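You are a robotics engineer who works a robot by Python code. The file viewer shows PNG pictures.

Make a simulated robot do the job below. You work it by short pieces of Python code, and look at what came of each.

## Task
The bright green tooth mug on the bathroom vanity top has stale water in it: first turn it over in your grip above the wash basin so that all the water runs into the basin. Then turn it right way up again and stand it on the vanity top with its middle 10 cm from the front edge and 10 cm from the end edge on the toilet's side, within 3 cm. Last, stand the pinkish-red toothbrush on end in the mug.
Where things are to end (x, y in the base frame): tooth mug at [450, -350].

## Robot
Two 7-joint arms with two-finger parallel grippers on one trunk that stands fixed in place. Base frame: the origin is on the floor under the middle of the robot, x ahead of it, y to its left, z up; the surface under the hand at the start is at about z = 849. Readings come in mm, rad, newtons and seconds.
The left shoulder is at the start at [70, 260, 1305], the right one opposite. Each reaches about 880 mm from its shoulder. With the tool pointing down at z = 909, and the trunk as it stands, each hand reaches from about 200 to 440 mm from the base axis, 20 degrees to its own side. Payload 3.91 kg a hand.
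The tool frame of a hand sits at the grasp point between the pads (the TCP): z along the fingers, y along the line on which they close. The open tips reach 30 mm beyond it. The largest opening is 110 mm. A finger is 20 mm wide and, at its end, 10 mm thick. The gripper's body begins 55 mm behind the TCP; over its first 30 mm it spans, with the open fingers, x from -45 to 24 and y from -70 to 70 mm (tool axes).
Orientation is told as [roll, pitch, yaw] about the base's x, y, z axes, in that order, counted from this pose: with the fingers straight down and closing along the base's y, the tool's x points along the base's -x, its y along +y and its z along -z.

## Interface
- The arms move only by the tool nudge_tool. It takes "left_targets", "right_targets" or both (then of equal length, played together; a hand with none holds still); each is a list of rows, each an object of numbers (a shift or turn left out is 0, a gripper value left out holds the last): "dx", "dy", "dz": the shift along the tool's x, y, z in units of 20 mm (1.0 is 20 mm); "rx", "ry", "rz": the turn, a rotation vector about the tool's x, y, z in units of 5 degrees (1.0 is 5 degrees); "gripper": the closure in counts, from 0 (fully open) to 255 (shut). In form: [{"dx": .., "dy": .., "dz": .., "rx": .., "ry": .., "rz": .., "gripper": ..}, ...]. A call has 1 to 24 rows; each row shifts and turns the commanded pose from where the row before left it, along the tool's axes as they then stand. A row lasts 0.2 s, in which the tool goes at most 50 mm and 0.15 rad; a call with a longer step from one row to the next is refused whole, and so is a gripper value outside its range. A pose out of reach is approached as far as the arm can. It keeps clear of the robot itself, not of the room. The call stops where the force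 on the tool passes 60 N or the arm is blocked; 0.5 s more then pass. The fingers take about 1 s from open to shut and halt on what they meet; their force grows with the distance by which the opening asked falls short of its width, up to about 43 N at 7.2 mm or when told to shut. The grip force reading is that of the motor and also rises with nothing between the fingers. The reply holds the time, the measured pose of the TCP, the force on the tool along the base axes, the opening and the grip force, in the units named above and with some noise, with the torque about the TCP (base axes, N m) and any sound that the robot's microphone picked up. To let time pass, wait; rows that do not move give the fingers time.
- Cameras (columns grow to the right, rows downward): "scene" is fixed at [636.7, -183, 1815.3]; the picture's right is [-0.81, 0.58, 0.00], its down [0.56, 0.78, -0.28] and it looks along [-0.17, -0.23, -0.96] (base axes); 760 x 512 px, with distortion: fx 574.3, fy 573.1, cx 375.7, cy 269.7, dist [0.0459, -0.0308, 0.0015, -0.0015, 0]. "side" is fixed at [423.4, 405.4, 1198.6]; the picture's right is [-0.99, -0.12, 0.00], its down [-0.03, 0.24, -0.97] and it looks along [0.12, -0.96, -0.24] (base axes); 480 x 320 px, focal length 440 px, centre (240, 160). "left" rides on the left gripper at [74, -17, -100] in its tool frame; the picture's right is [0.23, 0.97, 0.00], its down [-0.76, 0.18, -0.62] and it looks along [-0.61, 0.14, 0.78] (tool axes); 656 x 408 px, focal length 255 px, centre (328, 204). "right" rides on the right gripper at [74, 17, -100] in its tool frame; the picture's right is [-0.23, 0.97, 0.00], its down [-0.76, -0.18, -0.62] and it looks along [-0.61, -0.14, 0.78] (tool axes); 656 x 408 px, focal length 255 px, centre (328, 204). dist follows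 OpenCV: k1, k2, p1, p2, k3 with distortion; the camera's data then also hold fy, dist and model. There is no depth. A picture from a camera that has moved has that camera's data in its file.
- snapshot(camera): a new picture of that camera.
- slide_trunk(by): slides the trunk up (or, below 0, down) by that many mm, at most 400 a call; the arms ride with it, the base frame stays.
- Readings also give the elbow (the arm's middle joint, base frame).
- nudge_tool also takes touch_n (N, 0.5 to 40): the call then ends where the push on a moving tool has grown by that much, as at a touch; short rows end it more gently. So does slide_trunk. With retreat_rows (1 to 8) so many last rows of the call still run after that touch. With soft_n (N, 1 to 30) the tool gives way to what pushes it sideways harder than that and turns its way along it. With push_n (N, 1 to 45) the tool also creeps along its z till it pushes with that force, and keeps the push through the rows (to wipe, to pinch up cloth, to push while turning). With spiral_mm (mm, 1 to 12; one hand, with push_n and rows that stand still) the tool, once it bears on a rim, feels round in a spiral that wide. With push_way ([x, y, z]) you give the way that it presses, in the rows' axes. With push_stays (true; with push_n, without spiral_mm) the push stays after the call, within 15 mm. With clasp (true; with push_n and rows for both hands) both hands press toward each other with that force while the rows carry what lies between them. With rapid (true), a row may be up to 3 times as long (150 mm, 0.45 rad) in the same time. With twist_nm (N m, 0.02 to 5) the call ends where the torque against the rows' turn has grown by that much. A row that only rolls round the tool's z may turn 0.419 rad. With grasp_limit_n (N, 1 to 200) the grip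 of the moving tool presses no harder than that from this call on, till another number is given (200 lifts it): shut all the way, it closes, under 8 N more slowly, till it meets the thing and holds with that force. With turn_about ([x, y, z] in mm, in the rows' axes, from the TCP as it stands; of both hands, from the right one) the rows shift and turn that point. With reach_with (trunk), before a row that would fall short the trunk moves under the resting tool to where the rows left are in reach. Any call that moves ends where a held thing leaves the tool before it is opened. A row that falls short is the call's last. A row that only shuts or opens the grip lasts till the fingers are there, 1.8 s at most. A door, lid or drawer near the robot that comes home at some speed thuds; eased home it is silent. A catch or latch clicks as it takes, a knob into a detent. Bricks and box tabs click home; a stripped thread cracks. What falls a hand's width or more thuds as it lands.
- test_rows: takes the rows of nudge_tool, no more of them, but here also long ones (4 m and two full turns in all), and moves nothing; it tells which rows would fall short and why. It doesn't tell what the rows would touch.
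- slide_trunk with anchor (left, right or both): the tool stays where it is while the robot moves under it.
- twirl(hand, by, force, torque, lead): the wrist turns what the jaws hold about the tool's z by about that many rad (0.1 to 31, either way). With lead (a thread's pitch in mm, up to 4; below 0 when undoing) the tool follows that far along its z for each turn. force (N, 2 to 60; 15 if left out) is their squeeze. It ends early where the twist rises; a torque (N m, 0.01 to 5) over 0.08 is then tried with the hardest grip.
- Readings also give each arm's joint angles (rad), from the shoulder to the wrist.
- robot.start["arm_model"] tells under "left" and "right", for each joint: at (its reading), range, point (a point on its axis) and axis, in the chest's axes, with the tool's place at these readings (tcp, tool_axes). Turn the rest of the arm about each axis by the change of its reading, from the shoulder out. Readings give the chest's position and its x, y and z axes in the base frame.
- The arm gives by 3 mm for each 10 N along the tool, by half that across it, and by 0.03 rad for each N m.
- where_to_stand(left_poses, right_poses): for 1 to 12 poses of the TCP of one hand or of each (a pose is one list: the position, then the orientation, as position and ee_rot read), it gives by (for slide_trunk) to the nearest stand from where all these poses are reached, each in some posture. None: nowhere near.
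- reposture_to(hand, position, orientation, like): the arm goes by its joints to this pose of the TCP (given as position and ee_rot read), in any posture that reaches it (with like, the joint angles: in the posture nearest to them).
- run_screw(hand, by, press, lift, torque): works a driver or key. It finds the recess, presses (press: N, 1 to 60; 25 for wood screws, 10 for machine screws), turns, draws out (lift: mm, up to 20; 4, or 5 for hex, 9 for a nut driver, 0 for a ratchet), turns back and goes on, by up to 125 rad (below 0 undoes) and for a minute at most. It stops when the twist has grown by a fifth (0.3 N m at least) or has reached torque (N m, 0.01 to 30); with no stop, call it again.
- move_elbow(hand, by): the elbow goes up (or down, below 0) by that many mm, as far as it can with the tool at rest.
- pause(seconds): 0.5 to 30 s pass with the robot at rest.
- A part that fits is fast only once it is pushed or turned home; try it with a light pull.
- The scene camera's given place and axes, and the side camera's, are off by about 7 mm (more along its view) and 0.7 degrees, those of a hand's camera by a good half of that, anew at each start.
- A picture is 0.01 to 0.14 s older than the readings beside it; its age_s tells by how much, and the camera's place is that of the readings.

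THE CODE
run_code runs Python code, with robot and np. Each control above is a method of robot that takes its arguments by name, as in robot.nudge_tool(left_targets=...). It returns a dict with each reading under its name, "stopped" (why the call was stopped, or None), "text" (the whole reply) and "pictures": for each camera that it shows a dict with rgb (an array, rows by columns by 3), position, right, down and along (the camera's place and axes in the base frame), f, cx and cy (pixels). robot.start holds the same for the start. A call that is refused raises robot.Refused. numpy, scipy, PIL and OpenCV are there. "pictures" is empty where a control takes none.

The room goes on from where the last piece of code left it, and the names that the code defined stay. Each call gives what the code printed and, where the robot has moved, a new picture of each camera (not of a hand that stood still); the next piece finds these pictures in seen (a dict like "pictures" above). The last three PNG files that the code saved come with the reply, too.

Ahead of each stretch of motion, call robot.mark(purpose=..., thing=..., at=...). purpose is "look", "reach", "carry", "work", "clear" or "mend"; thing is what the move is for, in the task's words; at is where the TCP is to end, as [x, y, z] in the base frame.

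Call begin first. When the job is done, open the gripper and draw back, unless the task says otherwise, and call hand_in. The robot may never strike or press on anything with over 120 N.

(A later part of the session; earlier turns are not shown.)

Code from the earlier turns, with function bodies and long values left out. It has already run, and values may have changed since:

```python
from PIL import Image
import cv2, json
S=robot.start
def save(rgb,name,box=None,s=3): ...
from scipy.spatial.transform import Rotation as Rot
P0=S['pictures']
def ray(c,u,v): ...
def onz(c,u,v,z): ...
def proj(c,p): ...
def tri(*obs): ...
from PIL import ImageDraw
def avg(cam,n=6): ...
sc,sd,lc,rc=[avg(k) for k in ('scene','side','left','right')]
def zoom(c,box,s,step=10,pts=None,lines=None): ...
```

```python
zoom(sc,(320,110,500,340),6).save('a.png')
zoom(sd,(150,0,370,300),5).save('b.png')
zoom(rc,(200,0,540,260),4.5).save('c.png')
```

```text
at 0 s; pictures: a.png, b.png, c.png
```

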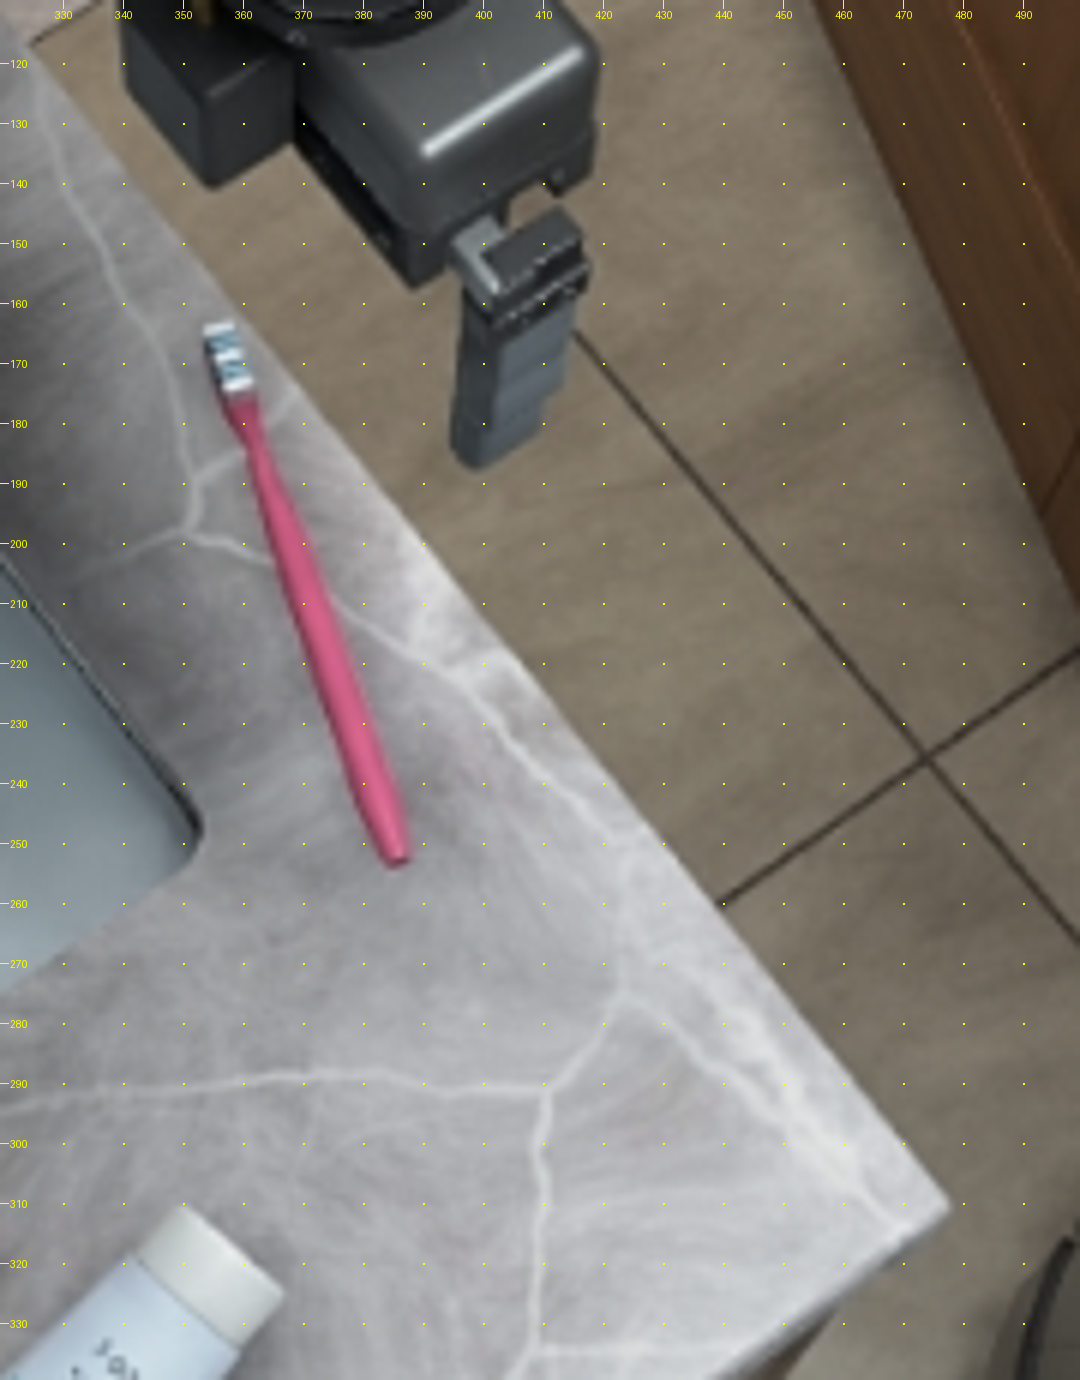

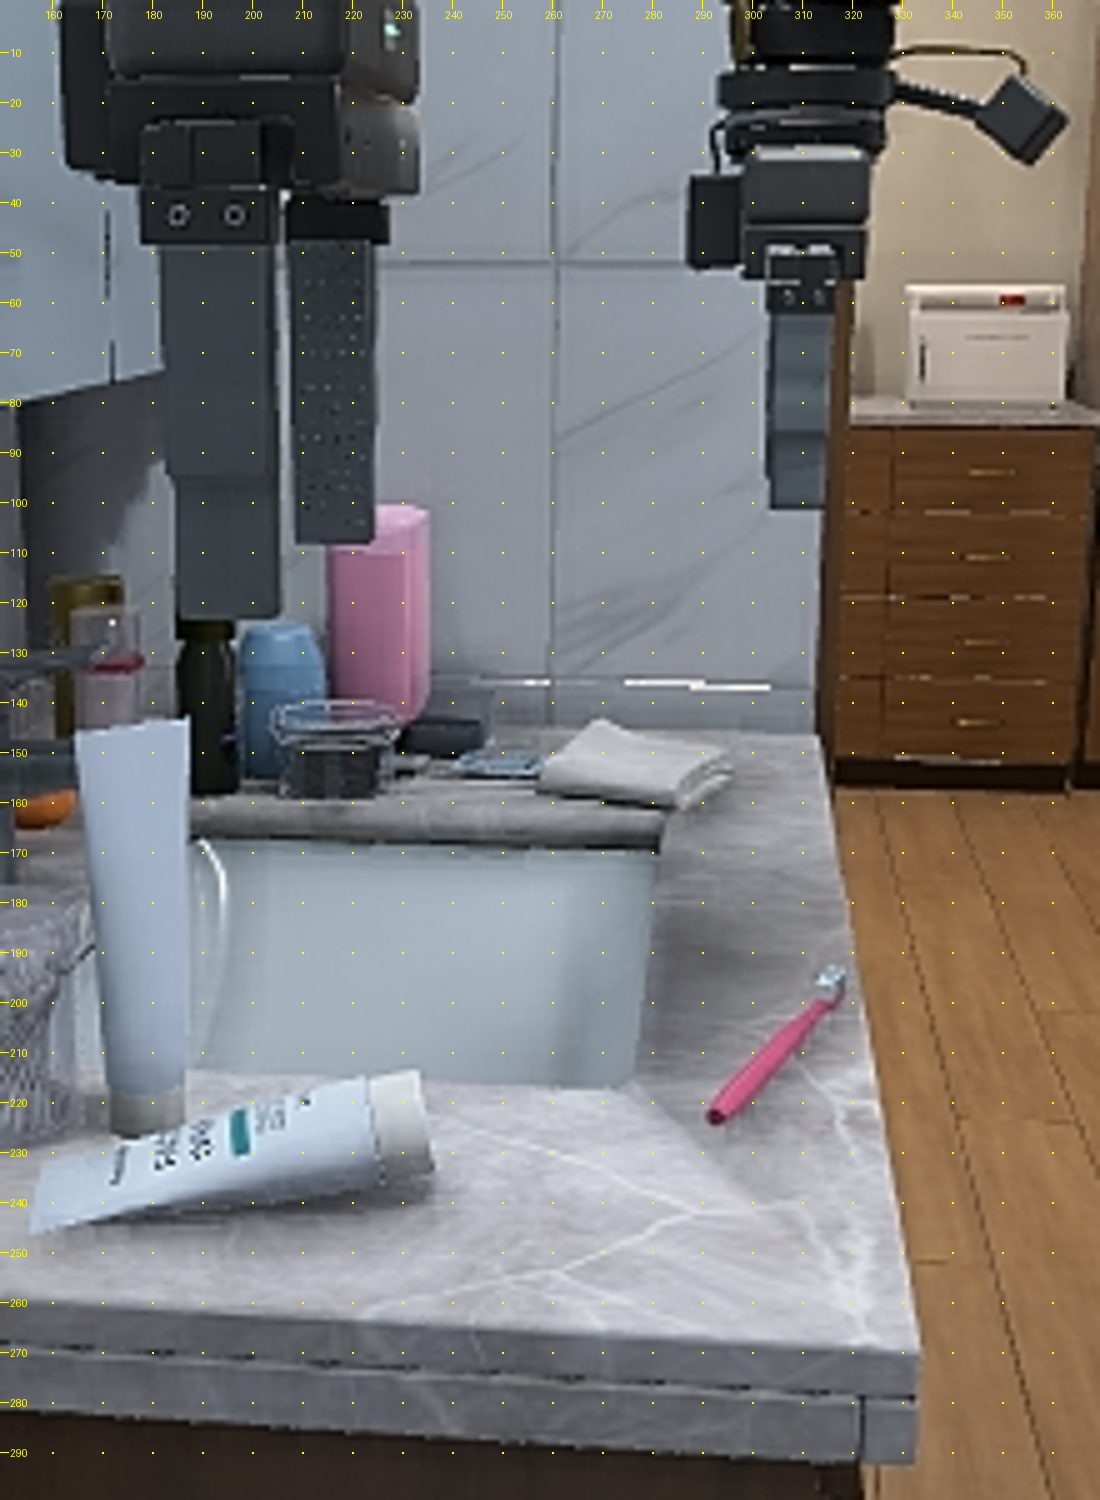

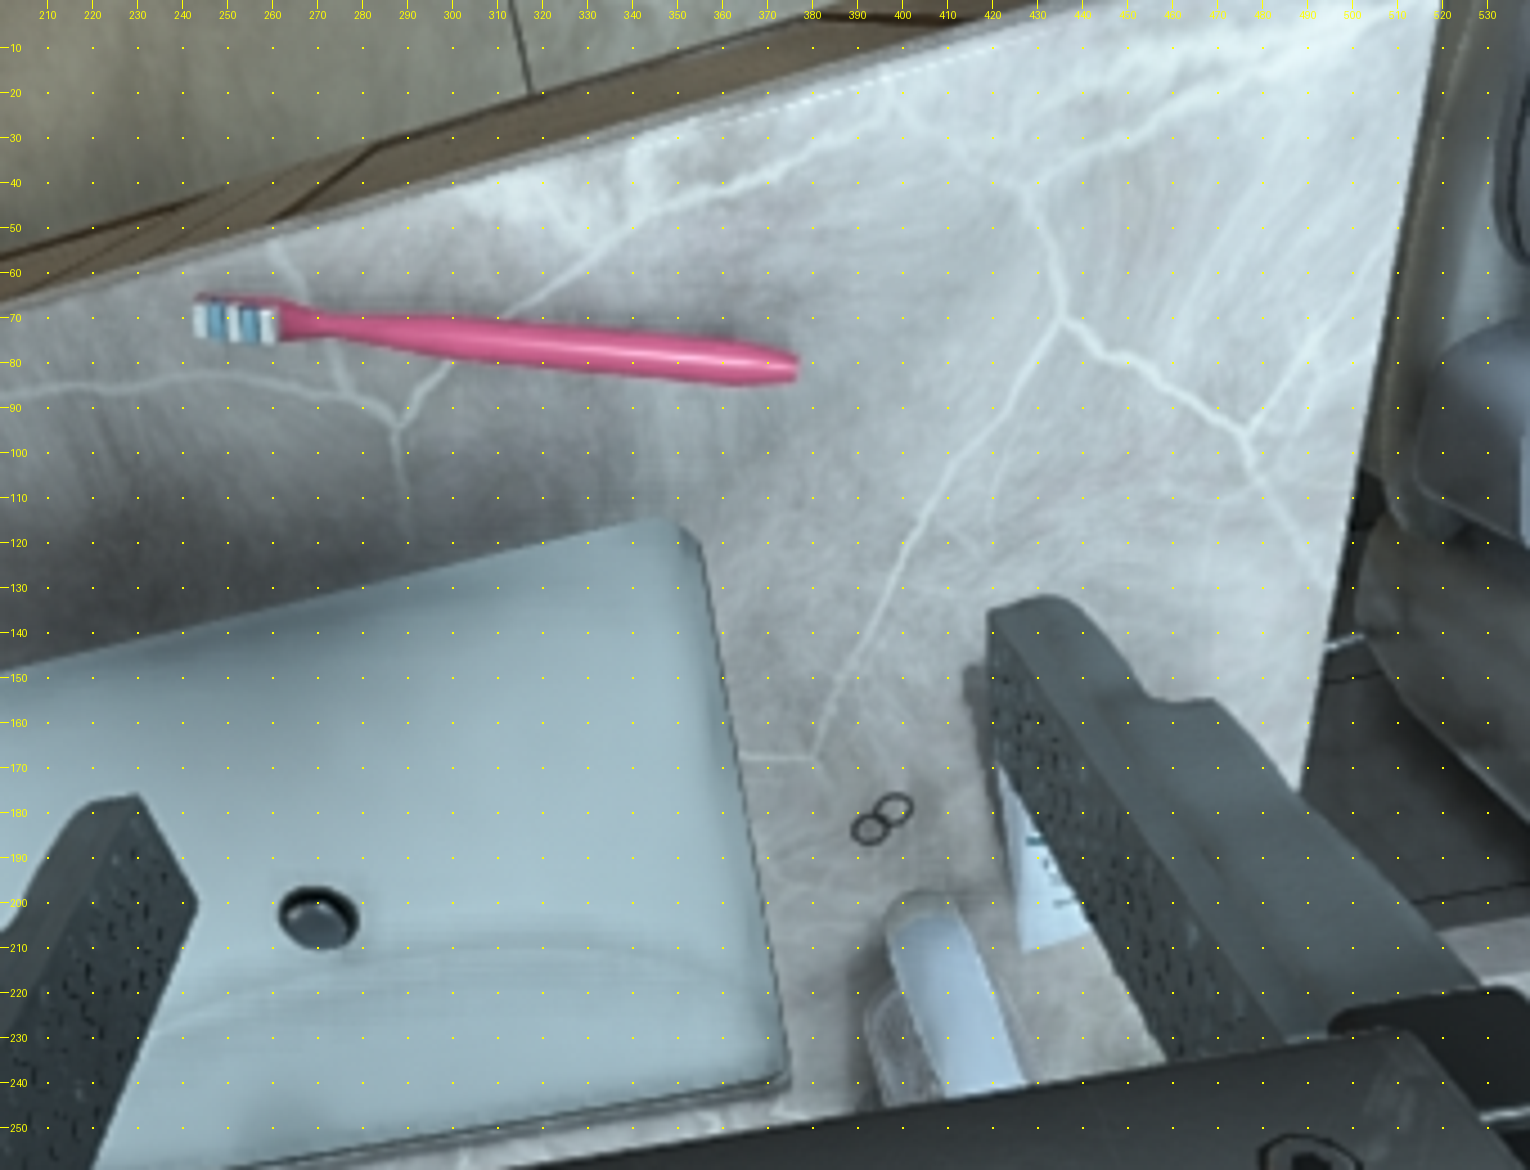

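```python
from scipy.optimize import least_squares
R0=np.diag([-1.,1,-1])
def Rof(e): return Rot.from_euler('xyz',e).as_matrix()@R0
def eof(R): return Rot.from_matrix(R@R0.T).as_euler('xyz')
def adj(c,x):
    # x in camera axes: shift (mm), rotvec (deg)
    A=np.stack([c['right'],c['down'],c['along']],1); U,_,Vt=np.linalg.svd(A); A=U@Vt
    B=A@Rot.from_rotvec(np.radians(x[3:])).as_matrix()
    d=dict(c); d['position']=np.array(c['position'])+A@x[:3]; d['right'],d['down'],d['along']=B.T; return d
cams=dict(sc=sc,sd=sd,lc=lc,rc=rc)
pts={ # name: (obs, known coords)
'corner':(dict(sc=(477.8,311),sd=(333.3,269.3)),(350,-250,'T')),
'v1':(dict(sc=(410.3,291.3),sd=(289,242),rc=(435.8,70)),(None,None,'T')),
'v2':(dict(sc=(408,334.7),sd=(260,254),rc=(476,96.5)),(None,None,'T')),
'v3':(dict(sc=(351,198.5),rc=(288,94)),(None,None,'T')),
'v4':(dict(sc=(316,294.7),rc=(380.5,167.8),lc=(55,33)),(None,None,'T')),
'r1':(dict(sc=(304.8,316.2),rc=(392.8,183.8),lc=(81,68.7)),(None,None,851)),
'r2':(dict(sc=(311.7,317.7),rc=(398,179.3),lc=(86.3,65.3)),(None,None,852)),
'tail':(dict(sc=(385.5,253.3),sd=(292.5,223),rc=(376.8,81)),(None,)*3),
'head':(dict(sc=(355.8,163.5),sd=(316.5,193),rc=(242.5,71)),(None,)*3),
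'fw1':(dict(sc=(284.3,373),sd=(157.5,232),lc=(139,131.5),rc=(426.8,210.8)),(None,)*3),
'fw2':(dict(sc=(311.3,399.2),sd=(155.3,246.2),lc=(177.7,132)),(None,)*3),
'tube1':(dict(sc=(264,338.5),sd=(164.5,145.7),lc=(24,176.5)),(None,)*3),
'tube2':(dict(sc=(273,304.5),sd=(187.2,143)),(None,)*3),
'drain':(dict(sc=(193.5,240.5),rc=(270.3,203.5)),(None,)*3),
'bbrush':(dict(sc=(167,366.5),sd=(110.5,145),lc=(38.5,241.5)),(None,)*3),
'blackcap':(dict(sc=(162,353.5),sd=(117,168.5),lc=(45,211)),(None,)*3),
'whitecap':(dict(sc=(198.2,408.5),sd=(97.7,172)),(None,)*3),
}
LP=np.array([522.3,-77.3,1155.]);RP=np.array([397.1,-493.2,1129.8])
known=[('sd',LP+[10,63,-30],(184.7,123.3)),('sd',LP+[-10,63,-30],(205.5,123.3)),('sd',LP+[10,-55,-30],(208.5,108.2)),('sd',LP+[-10,-55,-30],(224.7,108.2)),
('sd',RP+[10,63,-30],(303.3,101.2)),('sd',RP+[-10,63,-30],(314,101.2)),
('rc',RP+[-10,55,-30],(418.8,135)),('rc',RP+[-10,-55,-30],(230,176)),('rc',RP+[10,-55,-30],(243.5,200)),
('lc',LP+[-10,-55,-30],(224.8,135)),('lc',LP+[10,-55,-30],(225.3,166))]
lines=[('sc',(232,0),0,350),('sc',(359,162),0,350),('sc',(439.3,260.5),0,350),('sd',(313,146.5),0,350),('sd',(324,210),0,350),('rc',(200,68.8),0,350),('rc',(400,16),0,350),
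('rc',(518.5,0),1,-250),('rc',(488.5,170),1,-250),('sd',(45,252.7),1,-250),('sd',(150,258.8),1,-250),('lc',(198,0),1,-250),('lc',(206,125),1,-250),('sc',(379,383),1,-250)]
names=list(pts);X0=np.array([tri(*[(cams[k],*uv) for k,uv in pts[n][0].items()])[0] for n in names])
def res(x,verbose=False):
    C={k:adj(c,x[6*i:6*i+6]) for i,(k,c) in enumerate(cams.items())};r=[]
    T=x[24]; X=x[25:].reshape(-1,3); r.append((T-849.5)/1)
    for i,k in enumerate(cams):
        s=1 if i<2 else .6
        r+=list(x[6*i:6*i+3]/(np.array([5,5,8])*s))+list(x[6*i+3:6*i+6]/(.5*s))
    for n,p in zip(names,X):
        for k,uv in pts[n][0].items():
            e=proj(C[k],p)[0]-uv; r+=list(e/.7)
            if verbose and np.abs(e).max()>1: print(n,k,e)
        for j,v in enumerate(pts[n][1]):
            if v is not None: r.append((p[j]-(T if v=='T' else v))/(.5 if j==2 else 2))
    for k,p,uv in known:
        e=proj(C[k],p)[0]-uv; r+=list(e/(1 if k=='sd' else 2.5))
        if verbose: print('known',k,e)
    for k,uv,j,v in lines:
        e=onz(C[k],*uv,T)[j]-v; r.append(e/2.5)
        if verbose: print('line',k,round(e,1))
    return np.array(r)
o=least_squares(res,np.r_[np.zeros(24),849.5,X0.ravel()],loss='soft_l1')
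res(o.x,True); CX={k:o.x[6*i:6*i+6] for i,k in enumerate(cams)}
with np.printoptions(precision=2): print(CX,o.x[24])
for n,p in zip(names,o.x[25:].reshape(-1,3)): print(n,p)
SC,SD,LC,RC=[adj(cams[k],CX[k]) for k in cams]
```

```text
blackcap sc [ 0.2 -1. ]
known sd [ 0.9 -0. ]
known sd [-0.3  0.4]
known sd [-0.5 -0.4]
known sd [-1.  -0.1]
known sd [-0.   0.3]
known sd [-0.   0.4]
known rc [-1.7 -0.2]
known rc [ 0.8 -0.5]
known rc [1.5 0.9]
known lc [ 0.7 -0.2]
known lc [0.8 0.9]
line sc 0.0
line sc 2.8
line sc 0.0
line sd 0.1
line sd 0.8
line rc 0.3
line rc 4.7
line rc -2.2
line rc -1.5
line sd 1.8
line sd 1.4
line lc 1.1
line lc 0.5
line sc -1.2
{'sc': array([ 3.58, -0.02,  4.28,  0.46,  0.81,  0.31]), 'sd': array([-2.68,  1.53, -7.26, -0.2 ,  0.22, -0.01]), 'lc': array([ 3.26, -0.84, -1.37,  0.02,  0.04,  0.12]), 'rc': array([ 2.43, -0.91, -3.38,  0.04,  0.22,  0.33])} 849.1235095803422
corner [ 352.3 -250.1  849.1]
v1 [ 425.6 -345.4  849.2]
v2 [ 474.8 -287.7  849.2]
v3 [ 408.1 -549.3  849.1]
v4 [ 559.9 -435.8  849.2]
r1 [ 597.8 -416.1  851. ]
r2 [ 590.4 -406.4  852. ]
tail [ 419.7 -425.4  854.2]
head [ 364.2 -594.7  864.1]
fw1 [ 679.  -356.4  850.8]
fw2 [ 666.  -295.1  850.4]
tube1 [ 667.2 -382.  1016.6]
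tube2 [ 630.8 -415.8 1016.4]
drain [ 686.1 -710.1  712.2]
bbrush [ 796.2 -430.3 1004.6]
blackcap [ 803.9 -472.5  942.2]
whitecap [ 798.  -365.6  965.2]
at 0 s; pictures: none, as the robot has not moved
```

```python
def rsq(cx,cy,z,a,b,th,n=4.,N=80):
    t=np.linspace(0,2*np.pi,N+1);x=a*np.sign(np.cos(t))*np.abs(np.cos(t))**(2/n);y=b*np.sign(np.sin(t))*np.abs(np.sin(t))**(2/n)
    c,s=np.cos(th),np.sin(th);return np.stack([cx+c*x-s*y,cy+s*x+c*y,0*x+z],1)
def dpoly(P,q):
    a=P[:-1];b=P[1:];t=np.clip(((q-a)*(b-a)).sum(1)/(((b-a)**2).sum(1)+1e-9),0,1);return np.linalg.norm(a+t[:,None]*(b-a)-q,axis=1).min()
f=lambda x,y:(140+x/6-.5,290+y/6-.5)
rim_sc=[f(*p) for p in [(540,767),(505,777),(450,820),(400,875),(368,918),(360,955),(372,998),(420,1055),(470,1105),(515,1129),(555,1116),(610,1072),(665,1012),(698,965),(702,930),(685,885),(630,820),(580,780)]]
g=lambda x,y:(x/6-.5,120+y/6-.5)
rim_sd=[g(*p) for p in [(371,461),(395,428),(430,404),(480,397),(540,394),(600,397),(628,408),(615,440),(585,463),(520,473),(450,473),(395,471)]]
bot_sd=[g(*p) for p in [(428,764),(450,771),(510,773),(570,769),(605,757),(628,728)]]
bot_sc=[f(*p) for p in [(742,925),(735,955),(728,890)]]
def rm(x):
    R=rsq(*x[:7]);B=rsq(x[0],x[1],850,x[3]-x[7],x[4]-x[7],x[5],x[6]);r=[]
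    for c,L,M in((SC,rim_sc,R),(SD,rim_sd,R),(SD,bot_sd,B),(SC,bot_sc,B)):
        P=proj(c,M);r+=[dpoly(P,np.array(q)) for q in L]
    return r
om=least_squares(rm,[795,-300,955,37,37,-.15,4,5]);m=om.x
with np.printoptions(precision=2): print(m,np.degrees(m[5]),np.abs(om.fun).max())
L=[rsq(*m[:7]),rsq(m[0],m[1],850,m[3]-m[7],m[4]-m[7],m[5],m[6])]
zoom(SC,(140,380,300,500),7,lines=L).save('a.png');zoom(SD,(30,150,160,270),7,lines=L).save('b.png')
# mirror cabinet: lower front edge
def ony(c,u,v,y):
    o,d=ray(c,u,v); return o+d*(y-o[1])/d[1]
def onx(c,u,v,x):
    o,d=ray(c,u,v); return o+d*(x-o[0])/d[0]
for x in (760,780,800,820):
    print(x,onx(SD,15.5,110,x),onx(SD,182,74,x),onx(SC,21,187,x),onx(SC,171,434,x),onx(SC,153.5,407,x),onx(SD,82.5,95.5,x))
print('small bottle base',onz(SC,216,411,849),onz(SC,227.5,411,849),'shoulder',onz(SC,209,411,925))
print('tube behind',onz(SC,191,442,870),tri((SC,171.5,434),(SD,67.5,176.5)),onz(SC,187,448,945))
print('swab jar',tri((SC,246,359),(SD,148,182)),onz(SC,221,359,940))
print('yellow bottle',tri((SD,16.5,196),(LC,251,256)),onz(LC,263,210,815))
print('tap tip',onz(SC,146,212,950),tri((SC,110,208),(SD,170,129)))
for n,uv in dict(b1=(354,249),b2=(219,70),b3=(81,152),b4=(211,348)).items(): print(n,onz(SC,*uv,849))
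print('fw cap',onz(SC,350,310,868),onz(SC,367,325,868))
print('ledge',tri((SC,276.5,465),(SD,87,267.5)))
zoom(SC,(0,150,300,512),3.5,step=20).save('c.png')
```

```text
[ 794.75 -298.69  947.49   34.67   34.77    0.2     3.53    6.5 ] 11.298905372193314 0.6711885255184621
760 [ 760.   -82.  1125.1] [ 760.  -896.4 1121.6] [ 760.  -565.8 1304. ] [ 760.  -286.7 1307.2] [ 760.  -313.6 1310.4] [ 760.  -256.5 1124.3]
780 [ 780.  -111.5 1120.7] [ 780.  -974.6 1117. ] [ 780.  -626.3 1224.1] [ 780.  -303.2 1227.8] [ 780.  -334.3 1231.6] [ 780.  -296.5 1119.9]
800 [ 800.  -141.1 1116.2] [  800.  -1052.8  1112.4] [ 800.  -686.8 1144.2] [ 800.  -319.7 1148.4] [ 800.  -355.  1152.7] [ 800.  -336.4 1115.4]
820 [ 820.  -170.7 1111.8] [  820.  -1131.   1107.8] [ 820.  -747.3 1064.3] [ 820.  -336.2 1069. ] [ 820.  -375.8 1073.8] [ 820.  -376.4 1111. ]
small bottle base [ 800.1 -370.4  849. ] [ 785.3 -359.5  849. ] shoulder [ 795.2 -361.6  925. ]
tube behind [ 851.4 -349.   870. ] (array([ 851.3, -357.6,  956.4]), [3.8, 3.8]) [ 842.7 -332.   945. ]
swab jar (array([ 707.8, -391.5,  940.4]), [1.1, 1.1]) [ 739.  -413.2  940. ]
yellow bottle (array([ 805.6, -139.9,  984.5]), [11.8, 11.8]) [ 835.3 -150.9  815. ]
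tap tip [ 710.3 -681.3  950. ] (array([ 746.2, -694.7,  991.2]), [0.9, 0.9])
b1 [ 459.5 -466.2  849. ]
b2 [ 458.1 -918.1  849. ]
b3 [ 755.4 -911.9  849. ]
b4 [ 753.8 -462.8  849. ]
fw cap [ 531.2 -376.   868. ] [ 523.1 -338.5  868. ]
ledge (array([ 771.2, -244.3,  827.9]), [1.8, 1.8])
at 0 s; pictures: a.png, b.png, c.png
```

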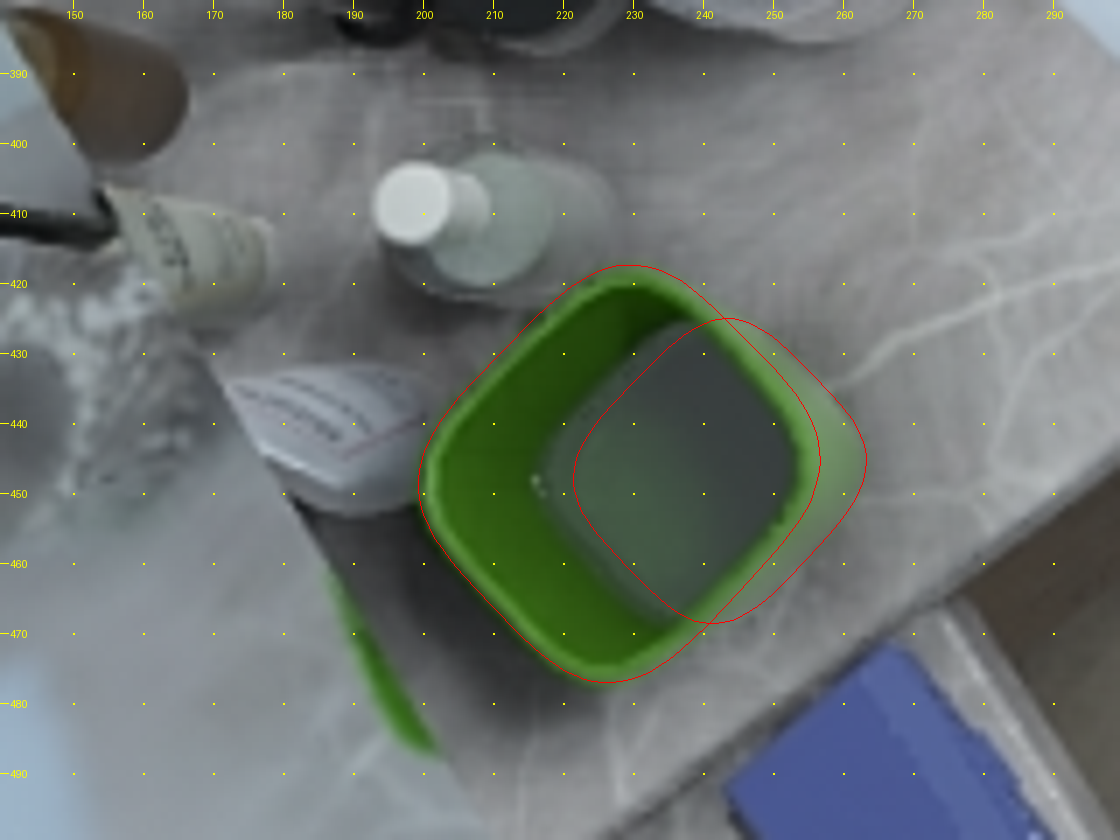

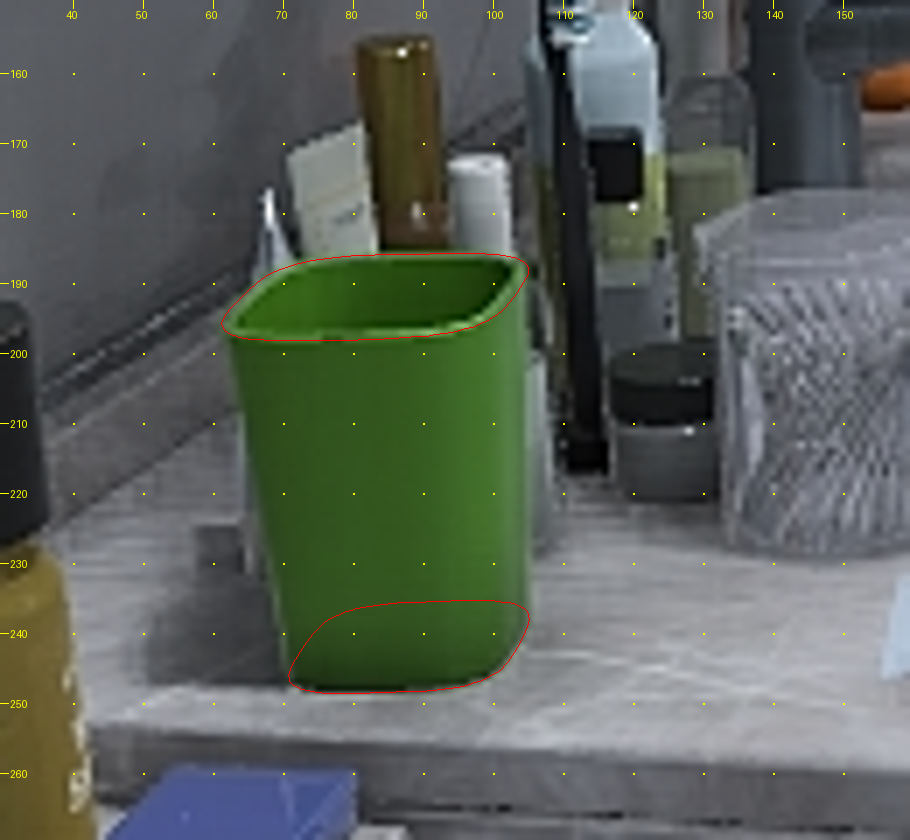

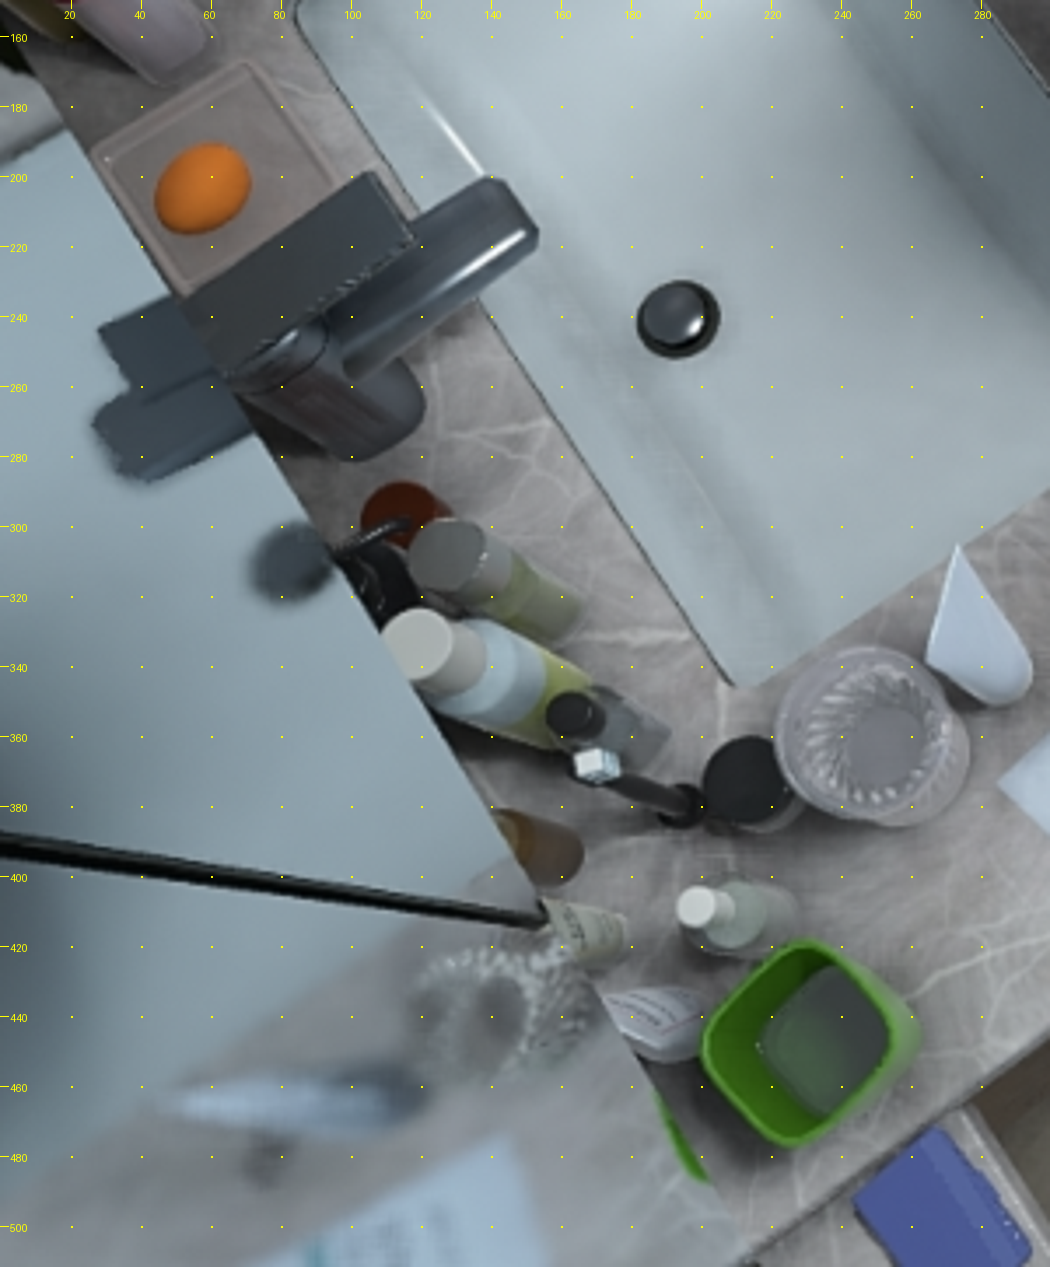

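```python
def totool(p,P=RP,R=R0): return R.T@(np.array(p)-P)
print('finger outline (tool)')
for uv in [(418.8,135),(432,131.5),(440,134),(454,154),(469,155),(490,178),(528,218)]: print(uv,totool(onx(RC,*uv,RP[0]-10)))
print('side profile')
for n,uv,y in [('box bot',(287.3,53),30),('box top',(287.3,34.5),30),('body bot',(298,55.5),55),('body bot2',(322.3,55.5),55),('body top',(323,30),55),('ring1',(294.5,24),0),('ring1',(326.5,24),0),('ring2',(293,16),0),('ring2',(328.5,16),0),('ring3',(295.5,3),0),('ring3',(328.5,3),0),('cam',(355.5,32.5),17),('cam',(363,23.5),17),('cam',(352,14.5),17),('cam',(344,24),17),('fbase',(302.7,62),70),('fbase',(316.7,62),70),('step',(303,86),68)]:
    print(n,totool(ony(SD,*uv,RP[1]+y)))
print('scene')
for n,uv,z in [('box corner',(355,141),-57),('box corner far',(340.5,124),-57),('body corner',(388.5,157.5),-55),('body corner',(418,137),-55),('body top',(390,135),-103),('fbase',(402,165),-43),('fbase',(417.5,156),-43),('tip',(398.5,187.5),30)]:
    print(n,totool(onz(SC,*uv,RP[2]-z)))
print('rc body',totool(onx(RC,90,353,RP[0]-24)),totool(onx(RC,565,312,RP[0]-24)),totool(onz(RC,515,229,RP[2]+55)),totool(onz(RC,139,279,RP[2]+55)))
zoom(SC,(310,0,490,200),6).save('a.png');zoom(SC,(440,360,760,512),4.5).save('b.png')
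c=dict(SC);c['rgb']=np.clip((SC['rgb']-70)*2.2,0,255)
def circ(x,y,z,r): t=np.linspace(0,6.2832,40);return np.stack([x+r*np.cos(t),y+r*np.sin(t),z+0*t],1)
zoom(c,(170,390,250,460),12,lines=[circ(798,-366,965,9),circ(798,-366,849,18),circ(798,-366,915,18)]).save('c.png')
print(ony(SD,106,200,-366),ony(SD,109,227,-366),ony(SD,108,203,-366))
```

```text
finger outline (tool)
(418.8, 135) [10.  55.7 29.3]
(432, 131.5) [10.  62.9 30.1]
(440, 134) [10.  65.5 25.3]
(454, 154) [10.  64.3  3.6]
(469, 155) [10.  69.4  0.3]
(490, 178) [ 10.   69.3 -18.5]
(528, 218) [ 10.   69.5 -41.8]
side profile
box bot [-43.2  30.  -58.8]
box top [-44.1  30.  -93.1]
body bot [-22.7  55.  -54.7]
body bot2 [ 22.   55.  -54.8]
body top [  21.2   55.  -100.2]
ring1 [ -31.2    0.  -113.7]
ring1 [  30.5    0.  -113.4]
ring2 [ -34.6    0.  -128.7]
ring2 [  33.6    0.  -128.2]
ring3 [ -30.5    0.  -152.6]
ring3 [  32.4    0.  -152. ]
cam [ 84.4  17.  -96.9]
cam [  97.2   17.  -113.1]
cam [  75.9   17.  -129.5]
cam [  62.1   17.  -112.4]
fbase [-13.8  70.  -43.3]
fbase [ 11.6  70.  -43.4]
step [-11.7  68.    0.6]
scene
box corner [-41.5  14.  -57. ]
box corner far [-42.4 -15.4 -57. ]
body corner [-20.9  54.9 -55. ]
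body corner [ 25.1  53.5 -55. ]
body top [ -19.2   52.8 -103. ]
fbase [ -9.4  68.  -43. ]
fbase [ 13.6  69.3 -43. ]
tip [-7.6 64.4 30. ]
rc body [ 24.  -52.6 -74.6] [ 24.   51.7 -77.8] [ 21.5  56.2 -55. ] [ 26.1 -50.  -55. ]
[ 785.  -366.   908.4] [ 783.2 -366.   851.5] [ 781.4 -366.   902.3]
at 0 s; pictures: a.png, b.png, c.png
```

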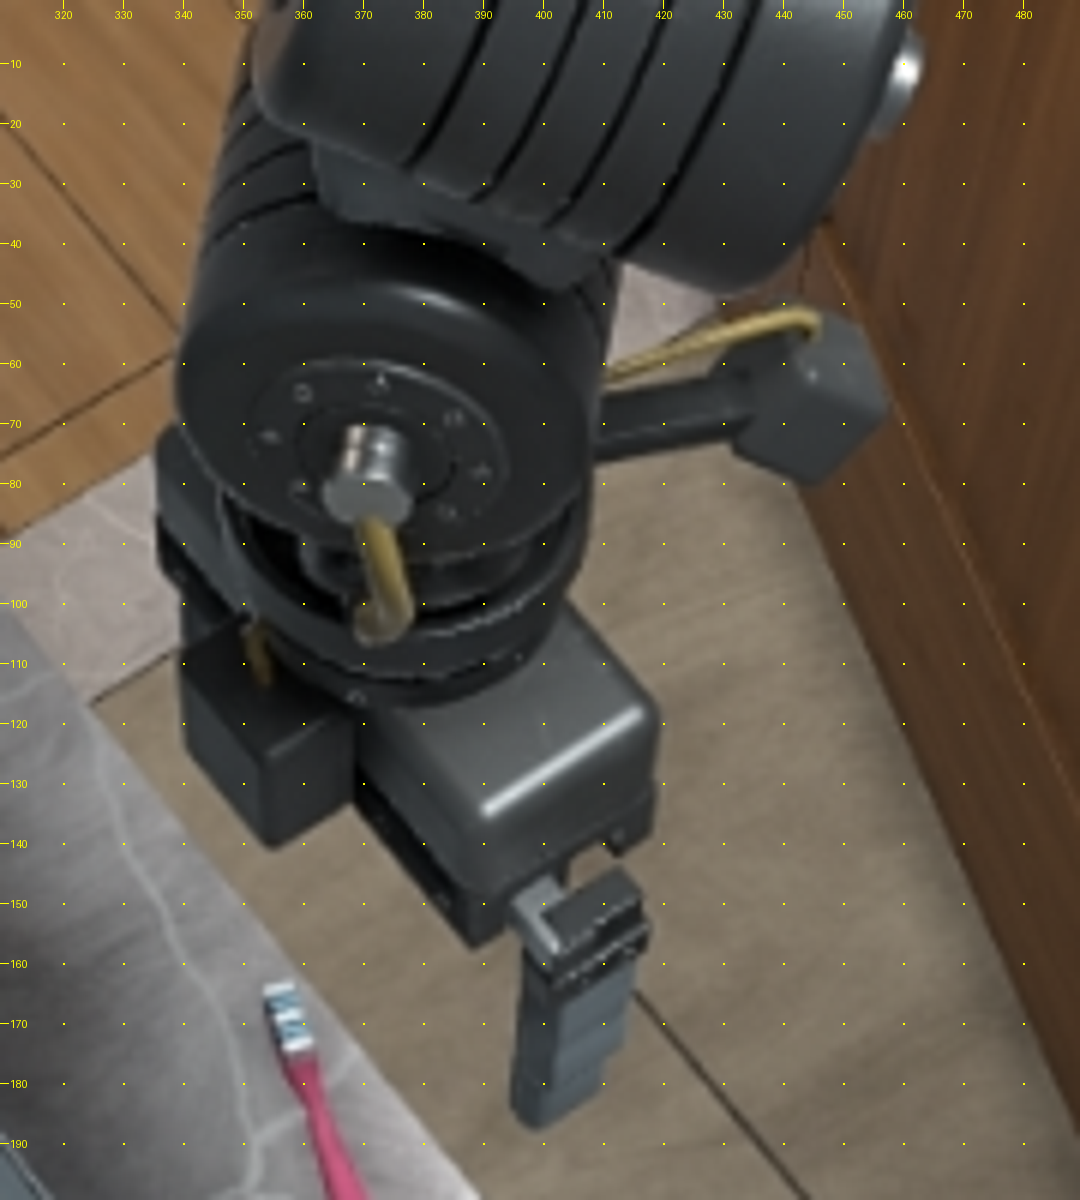

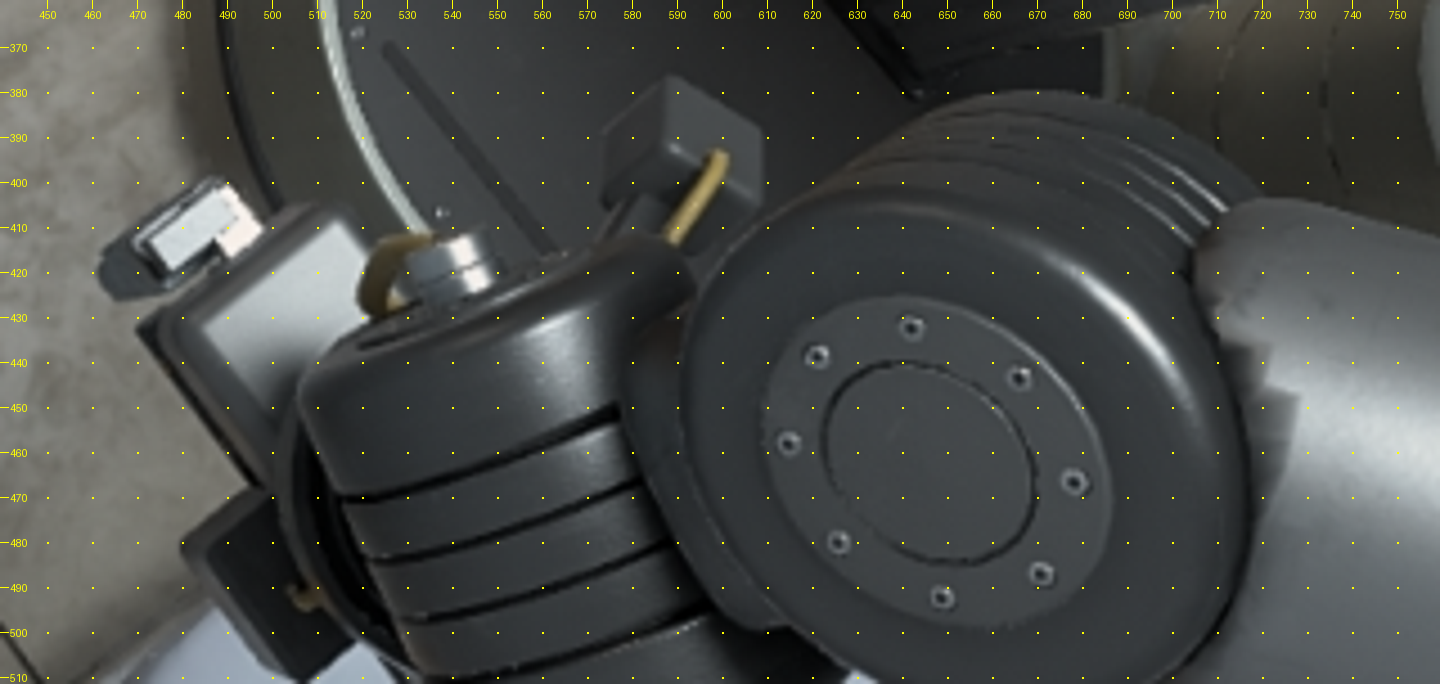

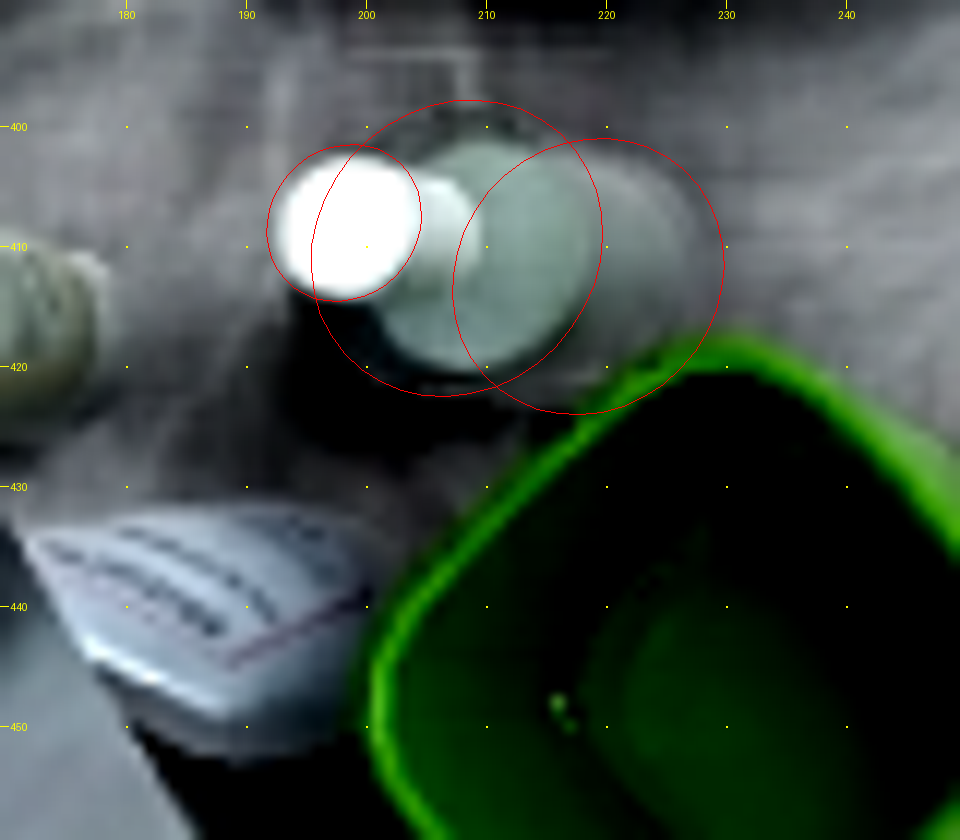

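```python
AM=S['arm_model']['right']; at=np.array(AM['at']); rng=np.array(AM['range']); JP=np.array(AM['point']); JA=np.array(AM['axis']); JA/=np.linalg.norm(JA,axis=1)[:,None]
CH=np.array(S['chest position'])
def fk(q,ch=None):
    ch=CH if ch is None else ch
    R=np.eye(3);t=np.zeros(3);P=[];A=[]
    for i in range(7):
        P.append(R@JP[i]+t+ch);A.append(R@JA[i])
        Ri=Rot.from_rotvec(JA[i]*(q[i]-at[i])).as_matrix(); t=R@(JP[i]-Ri@JP[i])+t; R=R@Ri
    return R@np.array(AM['tcp'])+t+ch,R@np.array(AM['tool_axes']).T,np.array(P),np.array(A)
def ik(p,R,q0,ch=None,w=.02,it=60):
    q=np.array(q0,float)
    for _ in range(it):
        pp,RR,P,A=fk(q,ch); e=np.r_[(p-pp)/300,Rot.from_matrix(R@RR.T).as_rotvec()]
        if np.linalg.norm(e)<1e-4:break
        J=np.vstack([np.cross(A,pp-P).T/300,A.T]); dq=J.T@np.linalg.solve(J@J.T+w*w*np.eye(6),e)
        q=np.clip(q+dq*min(1,.3/np.abs(dq).max()),rng[:,0]+.03,rng[:,1]-.03)
    return q,np.linalg.norm(e)
def RZ(a): return Rot.from_euler('z',a,degrees=True).as_matrix()
def Rhp(h,ph,roll=0): # heading, pitch below the horizontal
    return RZ(h)@Rot.from_euler('y',-(90-ph),degrees=True).as_matrix()@R0@RZ(roll)
def rows_between(poses,p,R):
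    rows=[]
    for pp,RR,*g in poses:
        d=R.T@(np.array(pp)-p)/20; r=np.degrees(Rot.from_matrix(R.T@RR).as_rotvec())/5
        row=dict(zip(('dx','dy','dz','rx','ry','rz'),map(float,np.r_[d,r])))
        if g and g[0] is not None: row['gripper']=float(g[0])
        rows.append(row);p,R=np.array(pp,float),RR
    return rows
def lin(p0,Ra,p1,Rb,n,ease=False):
    rv=Rot.from_matrix(Ra.T@Rb).as_rotvec();o=[]
    for i in range(1,n+1):
        s=i/n
        if ease:s=s*s*(3-2*s)
        o.append((np.array(p0)+(np.array(p1)-p0)*s,Ra@Rot.from_rotvec(rv*s).as_matrix()))
    return o
qS=np.array(S['right_joint angles'])
pg=np.array([795,-298,935.]);Rg=Rhp(7,47)
q=qS
for p,R in lin(RP,R0,pg,Rg,20): q,e=ik(p,R,q)
with np.printoptions(precision=2): print(q,e,fk(q)[2][3:],fk(q)[3][4:6])
qg=q
r=robot.test_rows(right_targets=rows_between([([600,-310,1100],Rg),(pg,Rg)],RP,R0));print(r['text'])
for sg in (1,-1):
  for h in (-30,0):
    Rc=Rhp(h,47)
    W=[([600,-310,1100],Rg),(pg,Rg),([540,-300,1030],Rg),([570,-660,1000],Rc),([570,-660,1000],Rhp(h,30,sg*90)),([570,-660,1020],Rhp(h,0,sg*160)),([570,-660,1050],Rhp(h,-20,sg*178))]
    print(sg,h,robot.test_rows(right_targets=rows_between(W,RP,R0))['text'])
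    q=qS;p0,Ra=RP,R0
    for p1,Rb in W:
        for p,R in lin(np.array(p0,float),Ra,p1,Rb,10): q,e=ik(p,R,q)
        p0,Ra=p1,Rb
        with np.printoptions(precision=2): print('  ',q,round(e,3),fk(q)[2][3].round())
```

```text
[-1.12  2.54  0.48  1.27 -0.07 -0.24  2.51] 1.0149858283623674 [[ 369.76 -464.22 1419.74]
 [ 574.6  -439.63 1308.98]
 [ 636.01 -428.57 1262.97]
 [ 685.19 -429.57 1238.38]] [[ 0.52 -0.66  0.54]
 [ 0.31  0.74  0.59]]
right hand would fall short: row 2 (row 2: joint 1, 2 at its end (1 is at the shoulder); short by 169.0 mm and 0.0 rad; another posture of the arm reaches the last pose; with reach_with the robot looks for a place from which the rows are in reach)
1 -30 right hand would fall short: row 2, 3, 5, 6, 7 (row 2: joint 1, 2 at its end (1 is at the shoulder); short by 169.0 mm and 0.0 rad; another posture of the arm reaches the last pose; with reach_with the robot looks for a place from which the rows are in reach)
   [-0.98  2.43  0.59  2.05 -0.49 -0.5   2.55] 0.0 [ 332. -495. 1450.]
   [-1.12  2.54  0.48  1.27 -0.07 -0.24  2.51] 1.015 [ 370. -464. 1420.]
   [-1.08  2.5   0.39  2.2  -0.23 -0.77  2.52] 0.0 [ 357. -477. 1428.]
   [-1.06  2.11  0.19  1.54 -0.23 -0.35  2.54] 0.0 [ 260. -581. 1377.]
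   [-1.12  1.8   0.75  1.71 -0.08 -0.83  2.97] 0.816 [ 178. -624. 1333.]
   [-1.12  1.95  0.47  1.74  1.44 -1.14  2.97] 1.304 [ 220. -607. 1347.]
   [-1.12  2.    0.63  1.65  1.44 -0.91  2.97] 1.645 [ 238. -597. 1359.]
1 0 right hand would fall short: row 2, 3, 5, 6, 7 (row 2: joint 1, 2 at its end (1 is at the shoulder); short by 169.0 mm and 0.0 rad; another posture of the arm reaches the last pose; with reach_with the robot looks for a place from which the rows are in reach)
   [-0.98  2.43  0.59  2.05 -0.49 -0.5   2.55] 0.0 [ 332. -495. 1450.]
   [-1.12  2.54  0.48  1.27 -0.07 -0.24  2.51] 1.015 [ 370. -464. 1420.]
   [-1.08  2.5   0.39  2.2  -0.23 -0.77  2.52] 0.0 [ 357. -477. 1428.]
   [-1.07  1.99  0.18  1.39  0.05  0.08  1.98] 0.0 [ 223. -605. 1355.]
   [-1.12  1.78  0.48  1.47  0.28 -0.08  2.97] 0.522 [ 166. -628. 1322.]
   [-1.12  1.77  0.46  1.62  0.99 -0.48  2.97] 1.594 [ 161. -629. 1319.]
   [-1.12  1.85  0.42  1.6   1.44 -0.6   2.97] 1.874 [ 189. -620. 1332.]
-1 -30 right hand would fall short: row 2, 3, 6, 7 (row 2: joint 1, 2 at its end (1 is at the shoulder); short by 169.0 mm and 0.0 rad; another posture of the arm reaches the last pose; with reach_with the robot looks for a place from which the rows are in reach)
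   [-0.98  2.43  0.59  2.05 -0.49 -0.5   2.55] 0.0 [ 332. -495. 1450.]
   [-1.12  2.54  0.48  1.27 -0.07 -0.24  2.51] 1.015 [ 370. -464. 1420.]
   [-1.08  2.5   0.39  2.2  -0.23 -0.77  2.52] 0.0 [ 357. -477. 1428.]
   [-1.06  2.11  0.19  1.54 -0.23 -0.35  2.54] 0.0 [ 260. -581. 1377.]
   [-1.12  2.27 -0.12  1.61  0.24 -0.73  1.06] 0.054 [ 301. -552. 1383.]
   [-1.12  2.54 -0.43  1.64  0.09 -1.55  0.67] 0.681 [ 356. -487. 1412.]
   [-1.12  2.5  -0.17  1.55 -0.24 -1.87  0.44] 0.783 [ 353. -492. 1409.]
-1 0 right hand would fall short: row 2, 3, 5, 6, 7 (row 2: joint 1, 2 at its end (1 is at the shoulder); short by 169.0 mm and 0.0 rad; another posture of the arm reaches the last pose; with reach_with the robot looks for a place from which the rows are in reach)
   [-0.98  2.43  0.59  2.05 -0.49 -0.5   2.55] 0.0 [ 332. -495. 1450.]
   [-1.12  2.54  0.48  1.27 -0.07 -0.24  2.51] 1.015 [ 370. -464. 1420.]
   [-1.08  2.5   0.39  2.2  -0.23 -0.77  2.52] 0.0 [ 357. -477. 1428.]
   [-1.07  1.99  0.18  1.39  0.05  0.08  1.98] 0.0 [ 223. -605. 1355.]
   [-1.12  2.01 -0.    1.39  0.61 -0.12  0.46] 0.173 [ 228. -603. 1348.]
   [-1.12  1.98  0.04  1.3   1.44 -0.41 -0.95] 0.989 [ 220. -607. 1344.]
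   [-1.12  1.97  0.22  1.2   1.44 -0.53 -1.37] 1.134 [ 223. -606. 1346.]
at 0 s; pictures: scene, side
```

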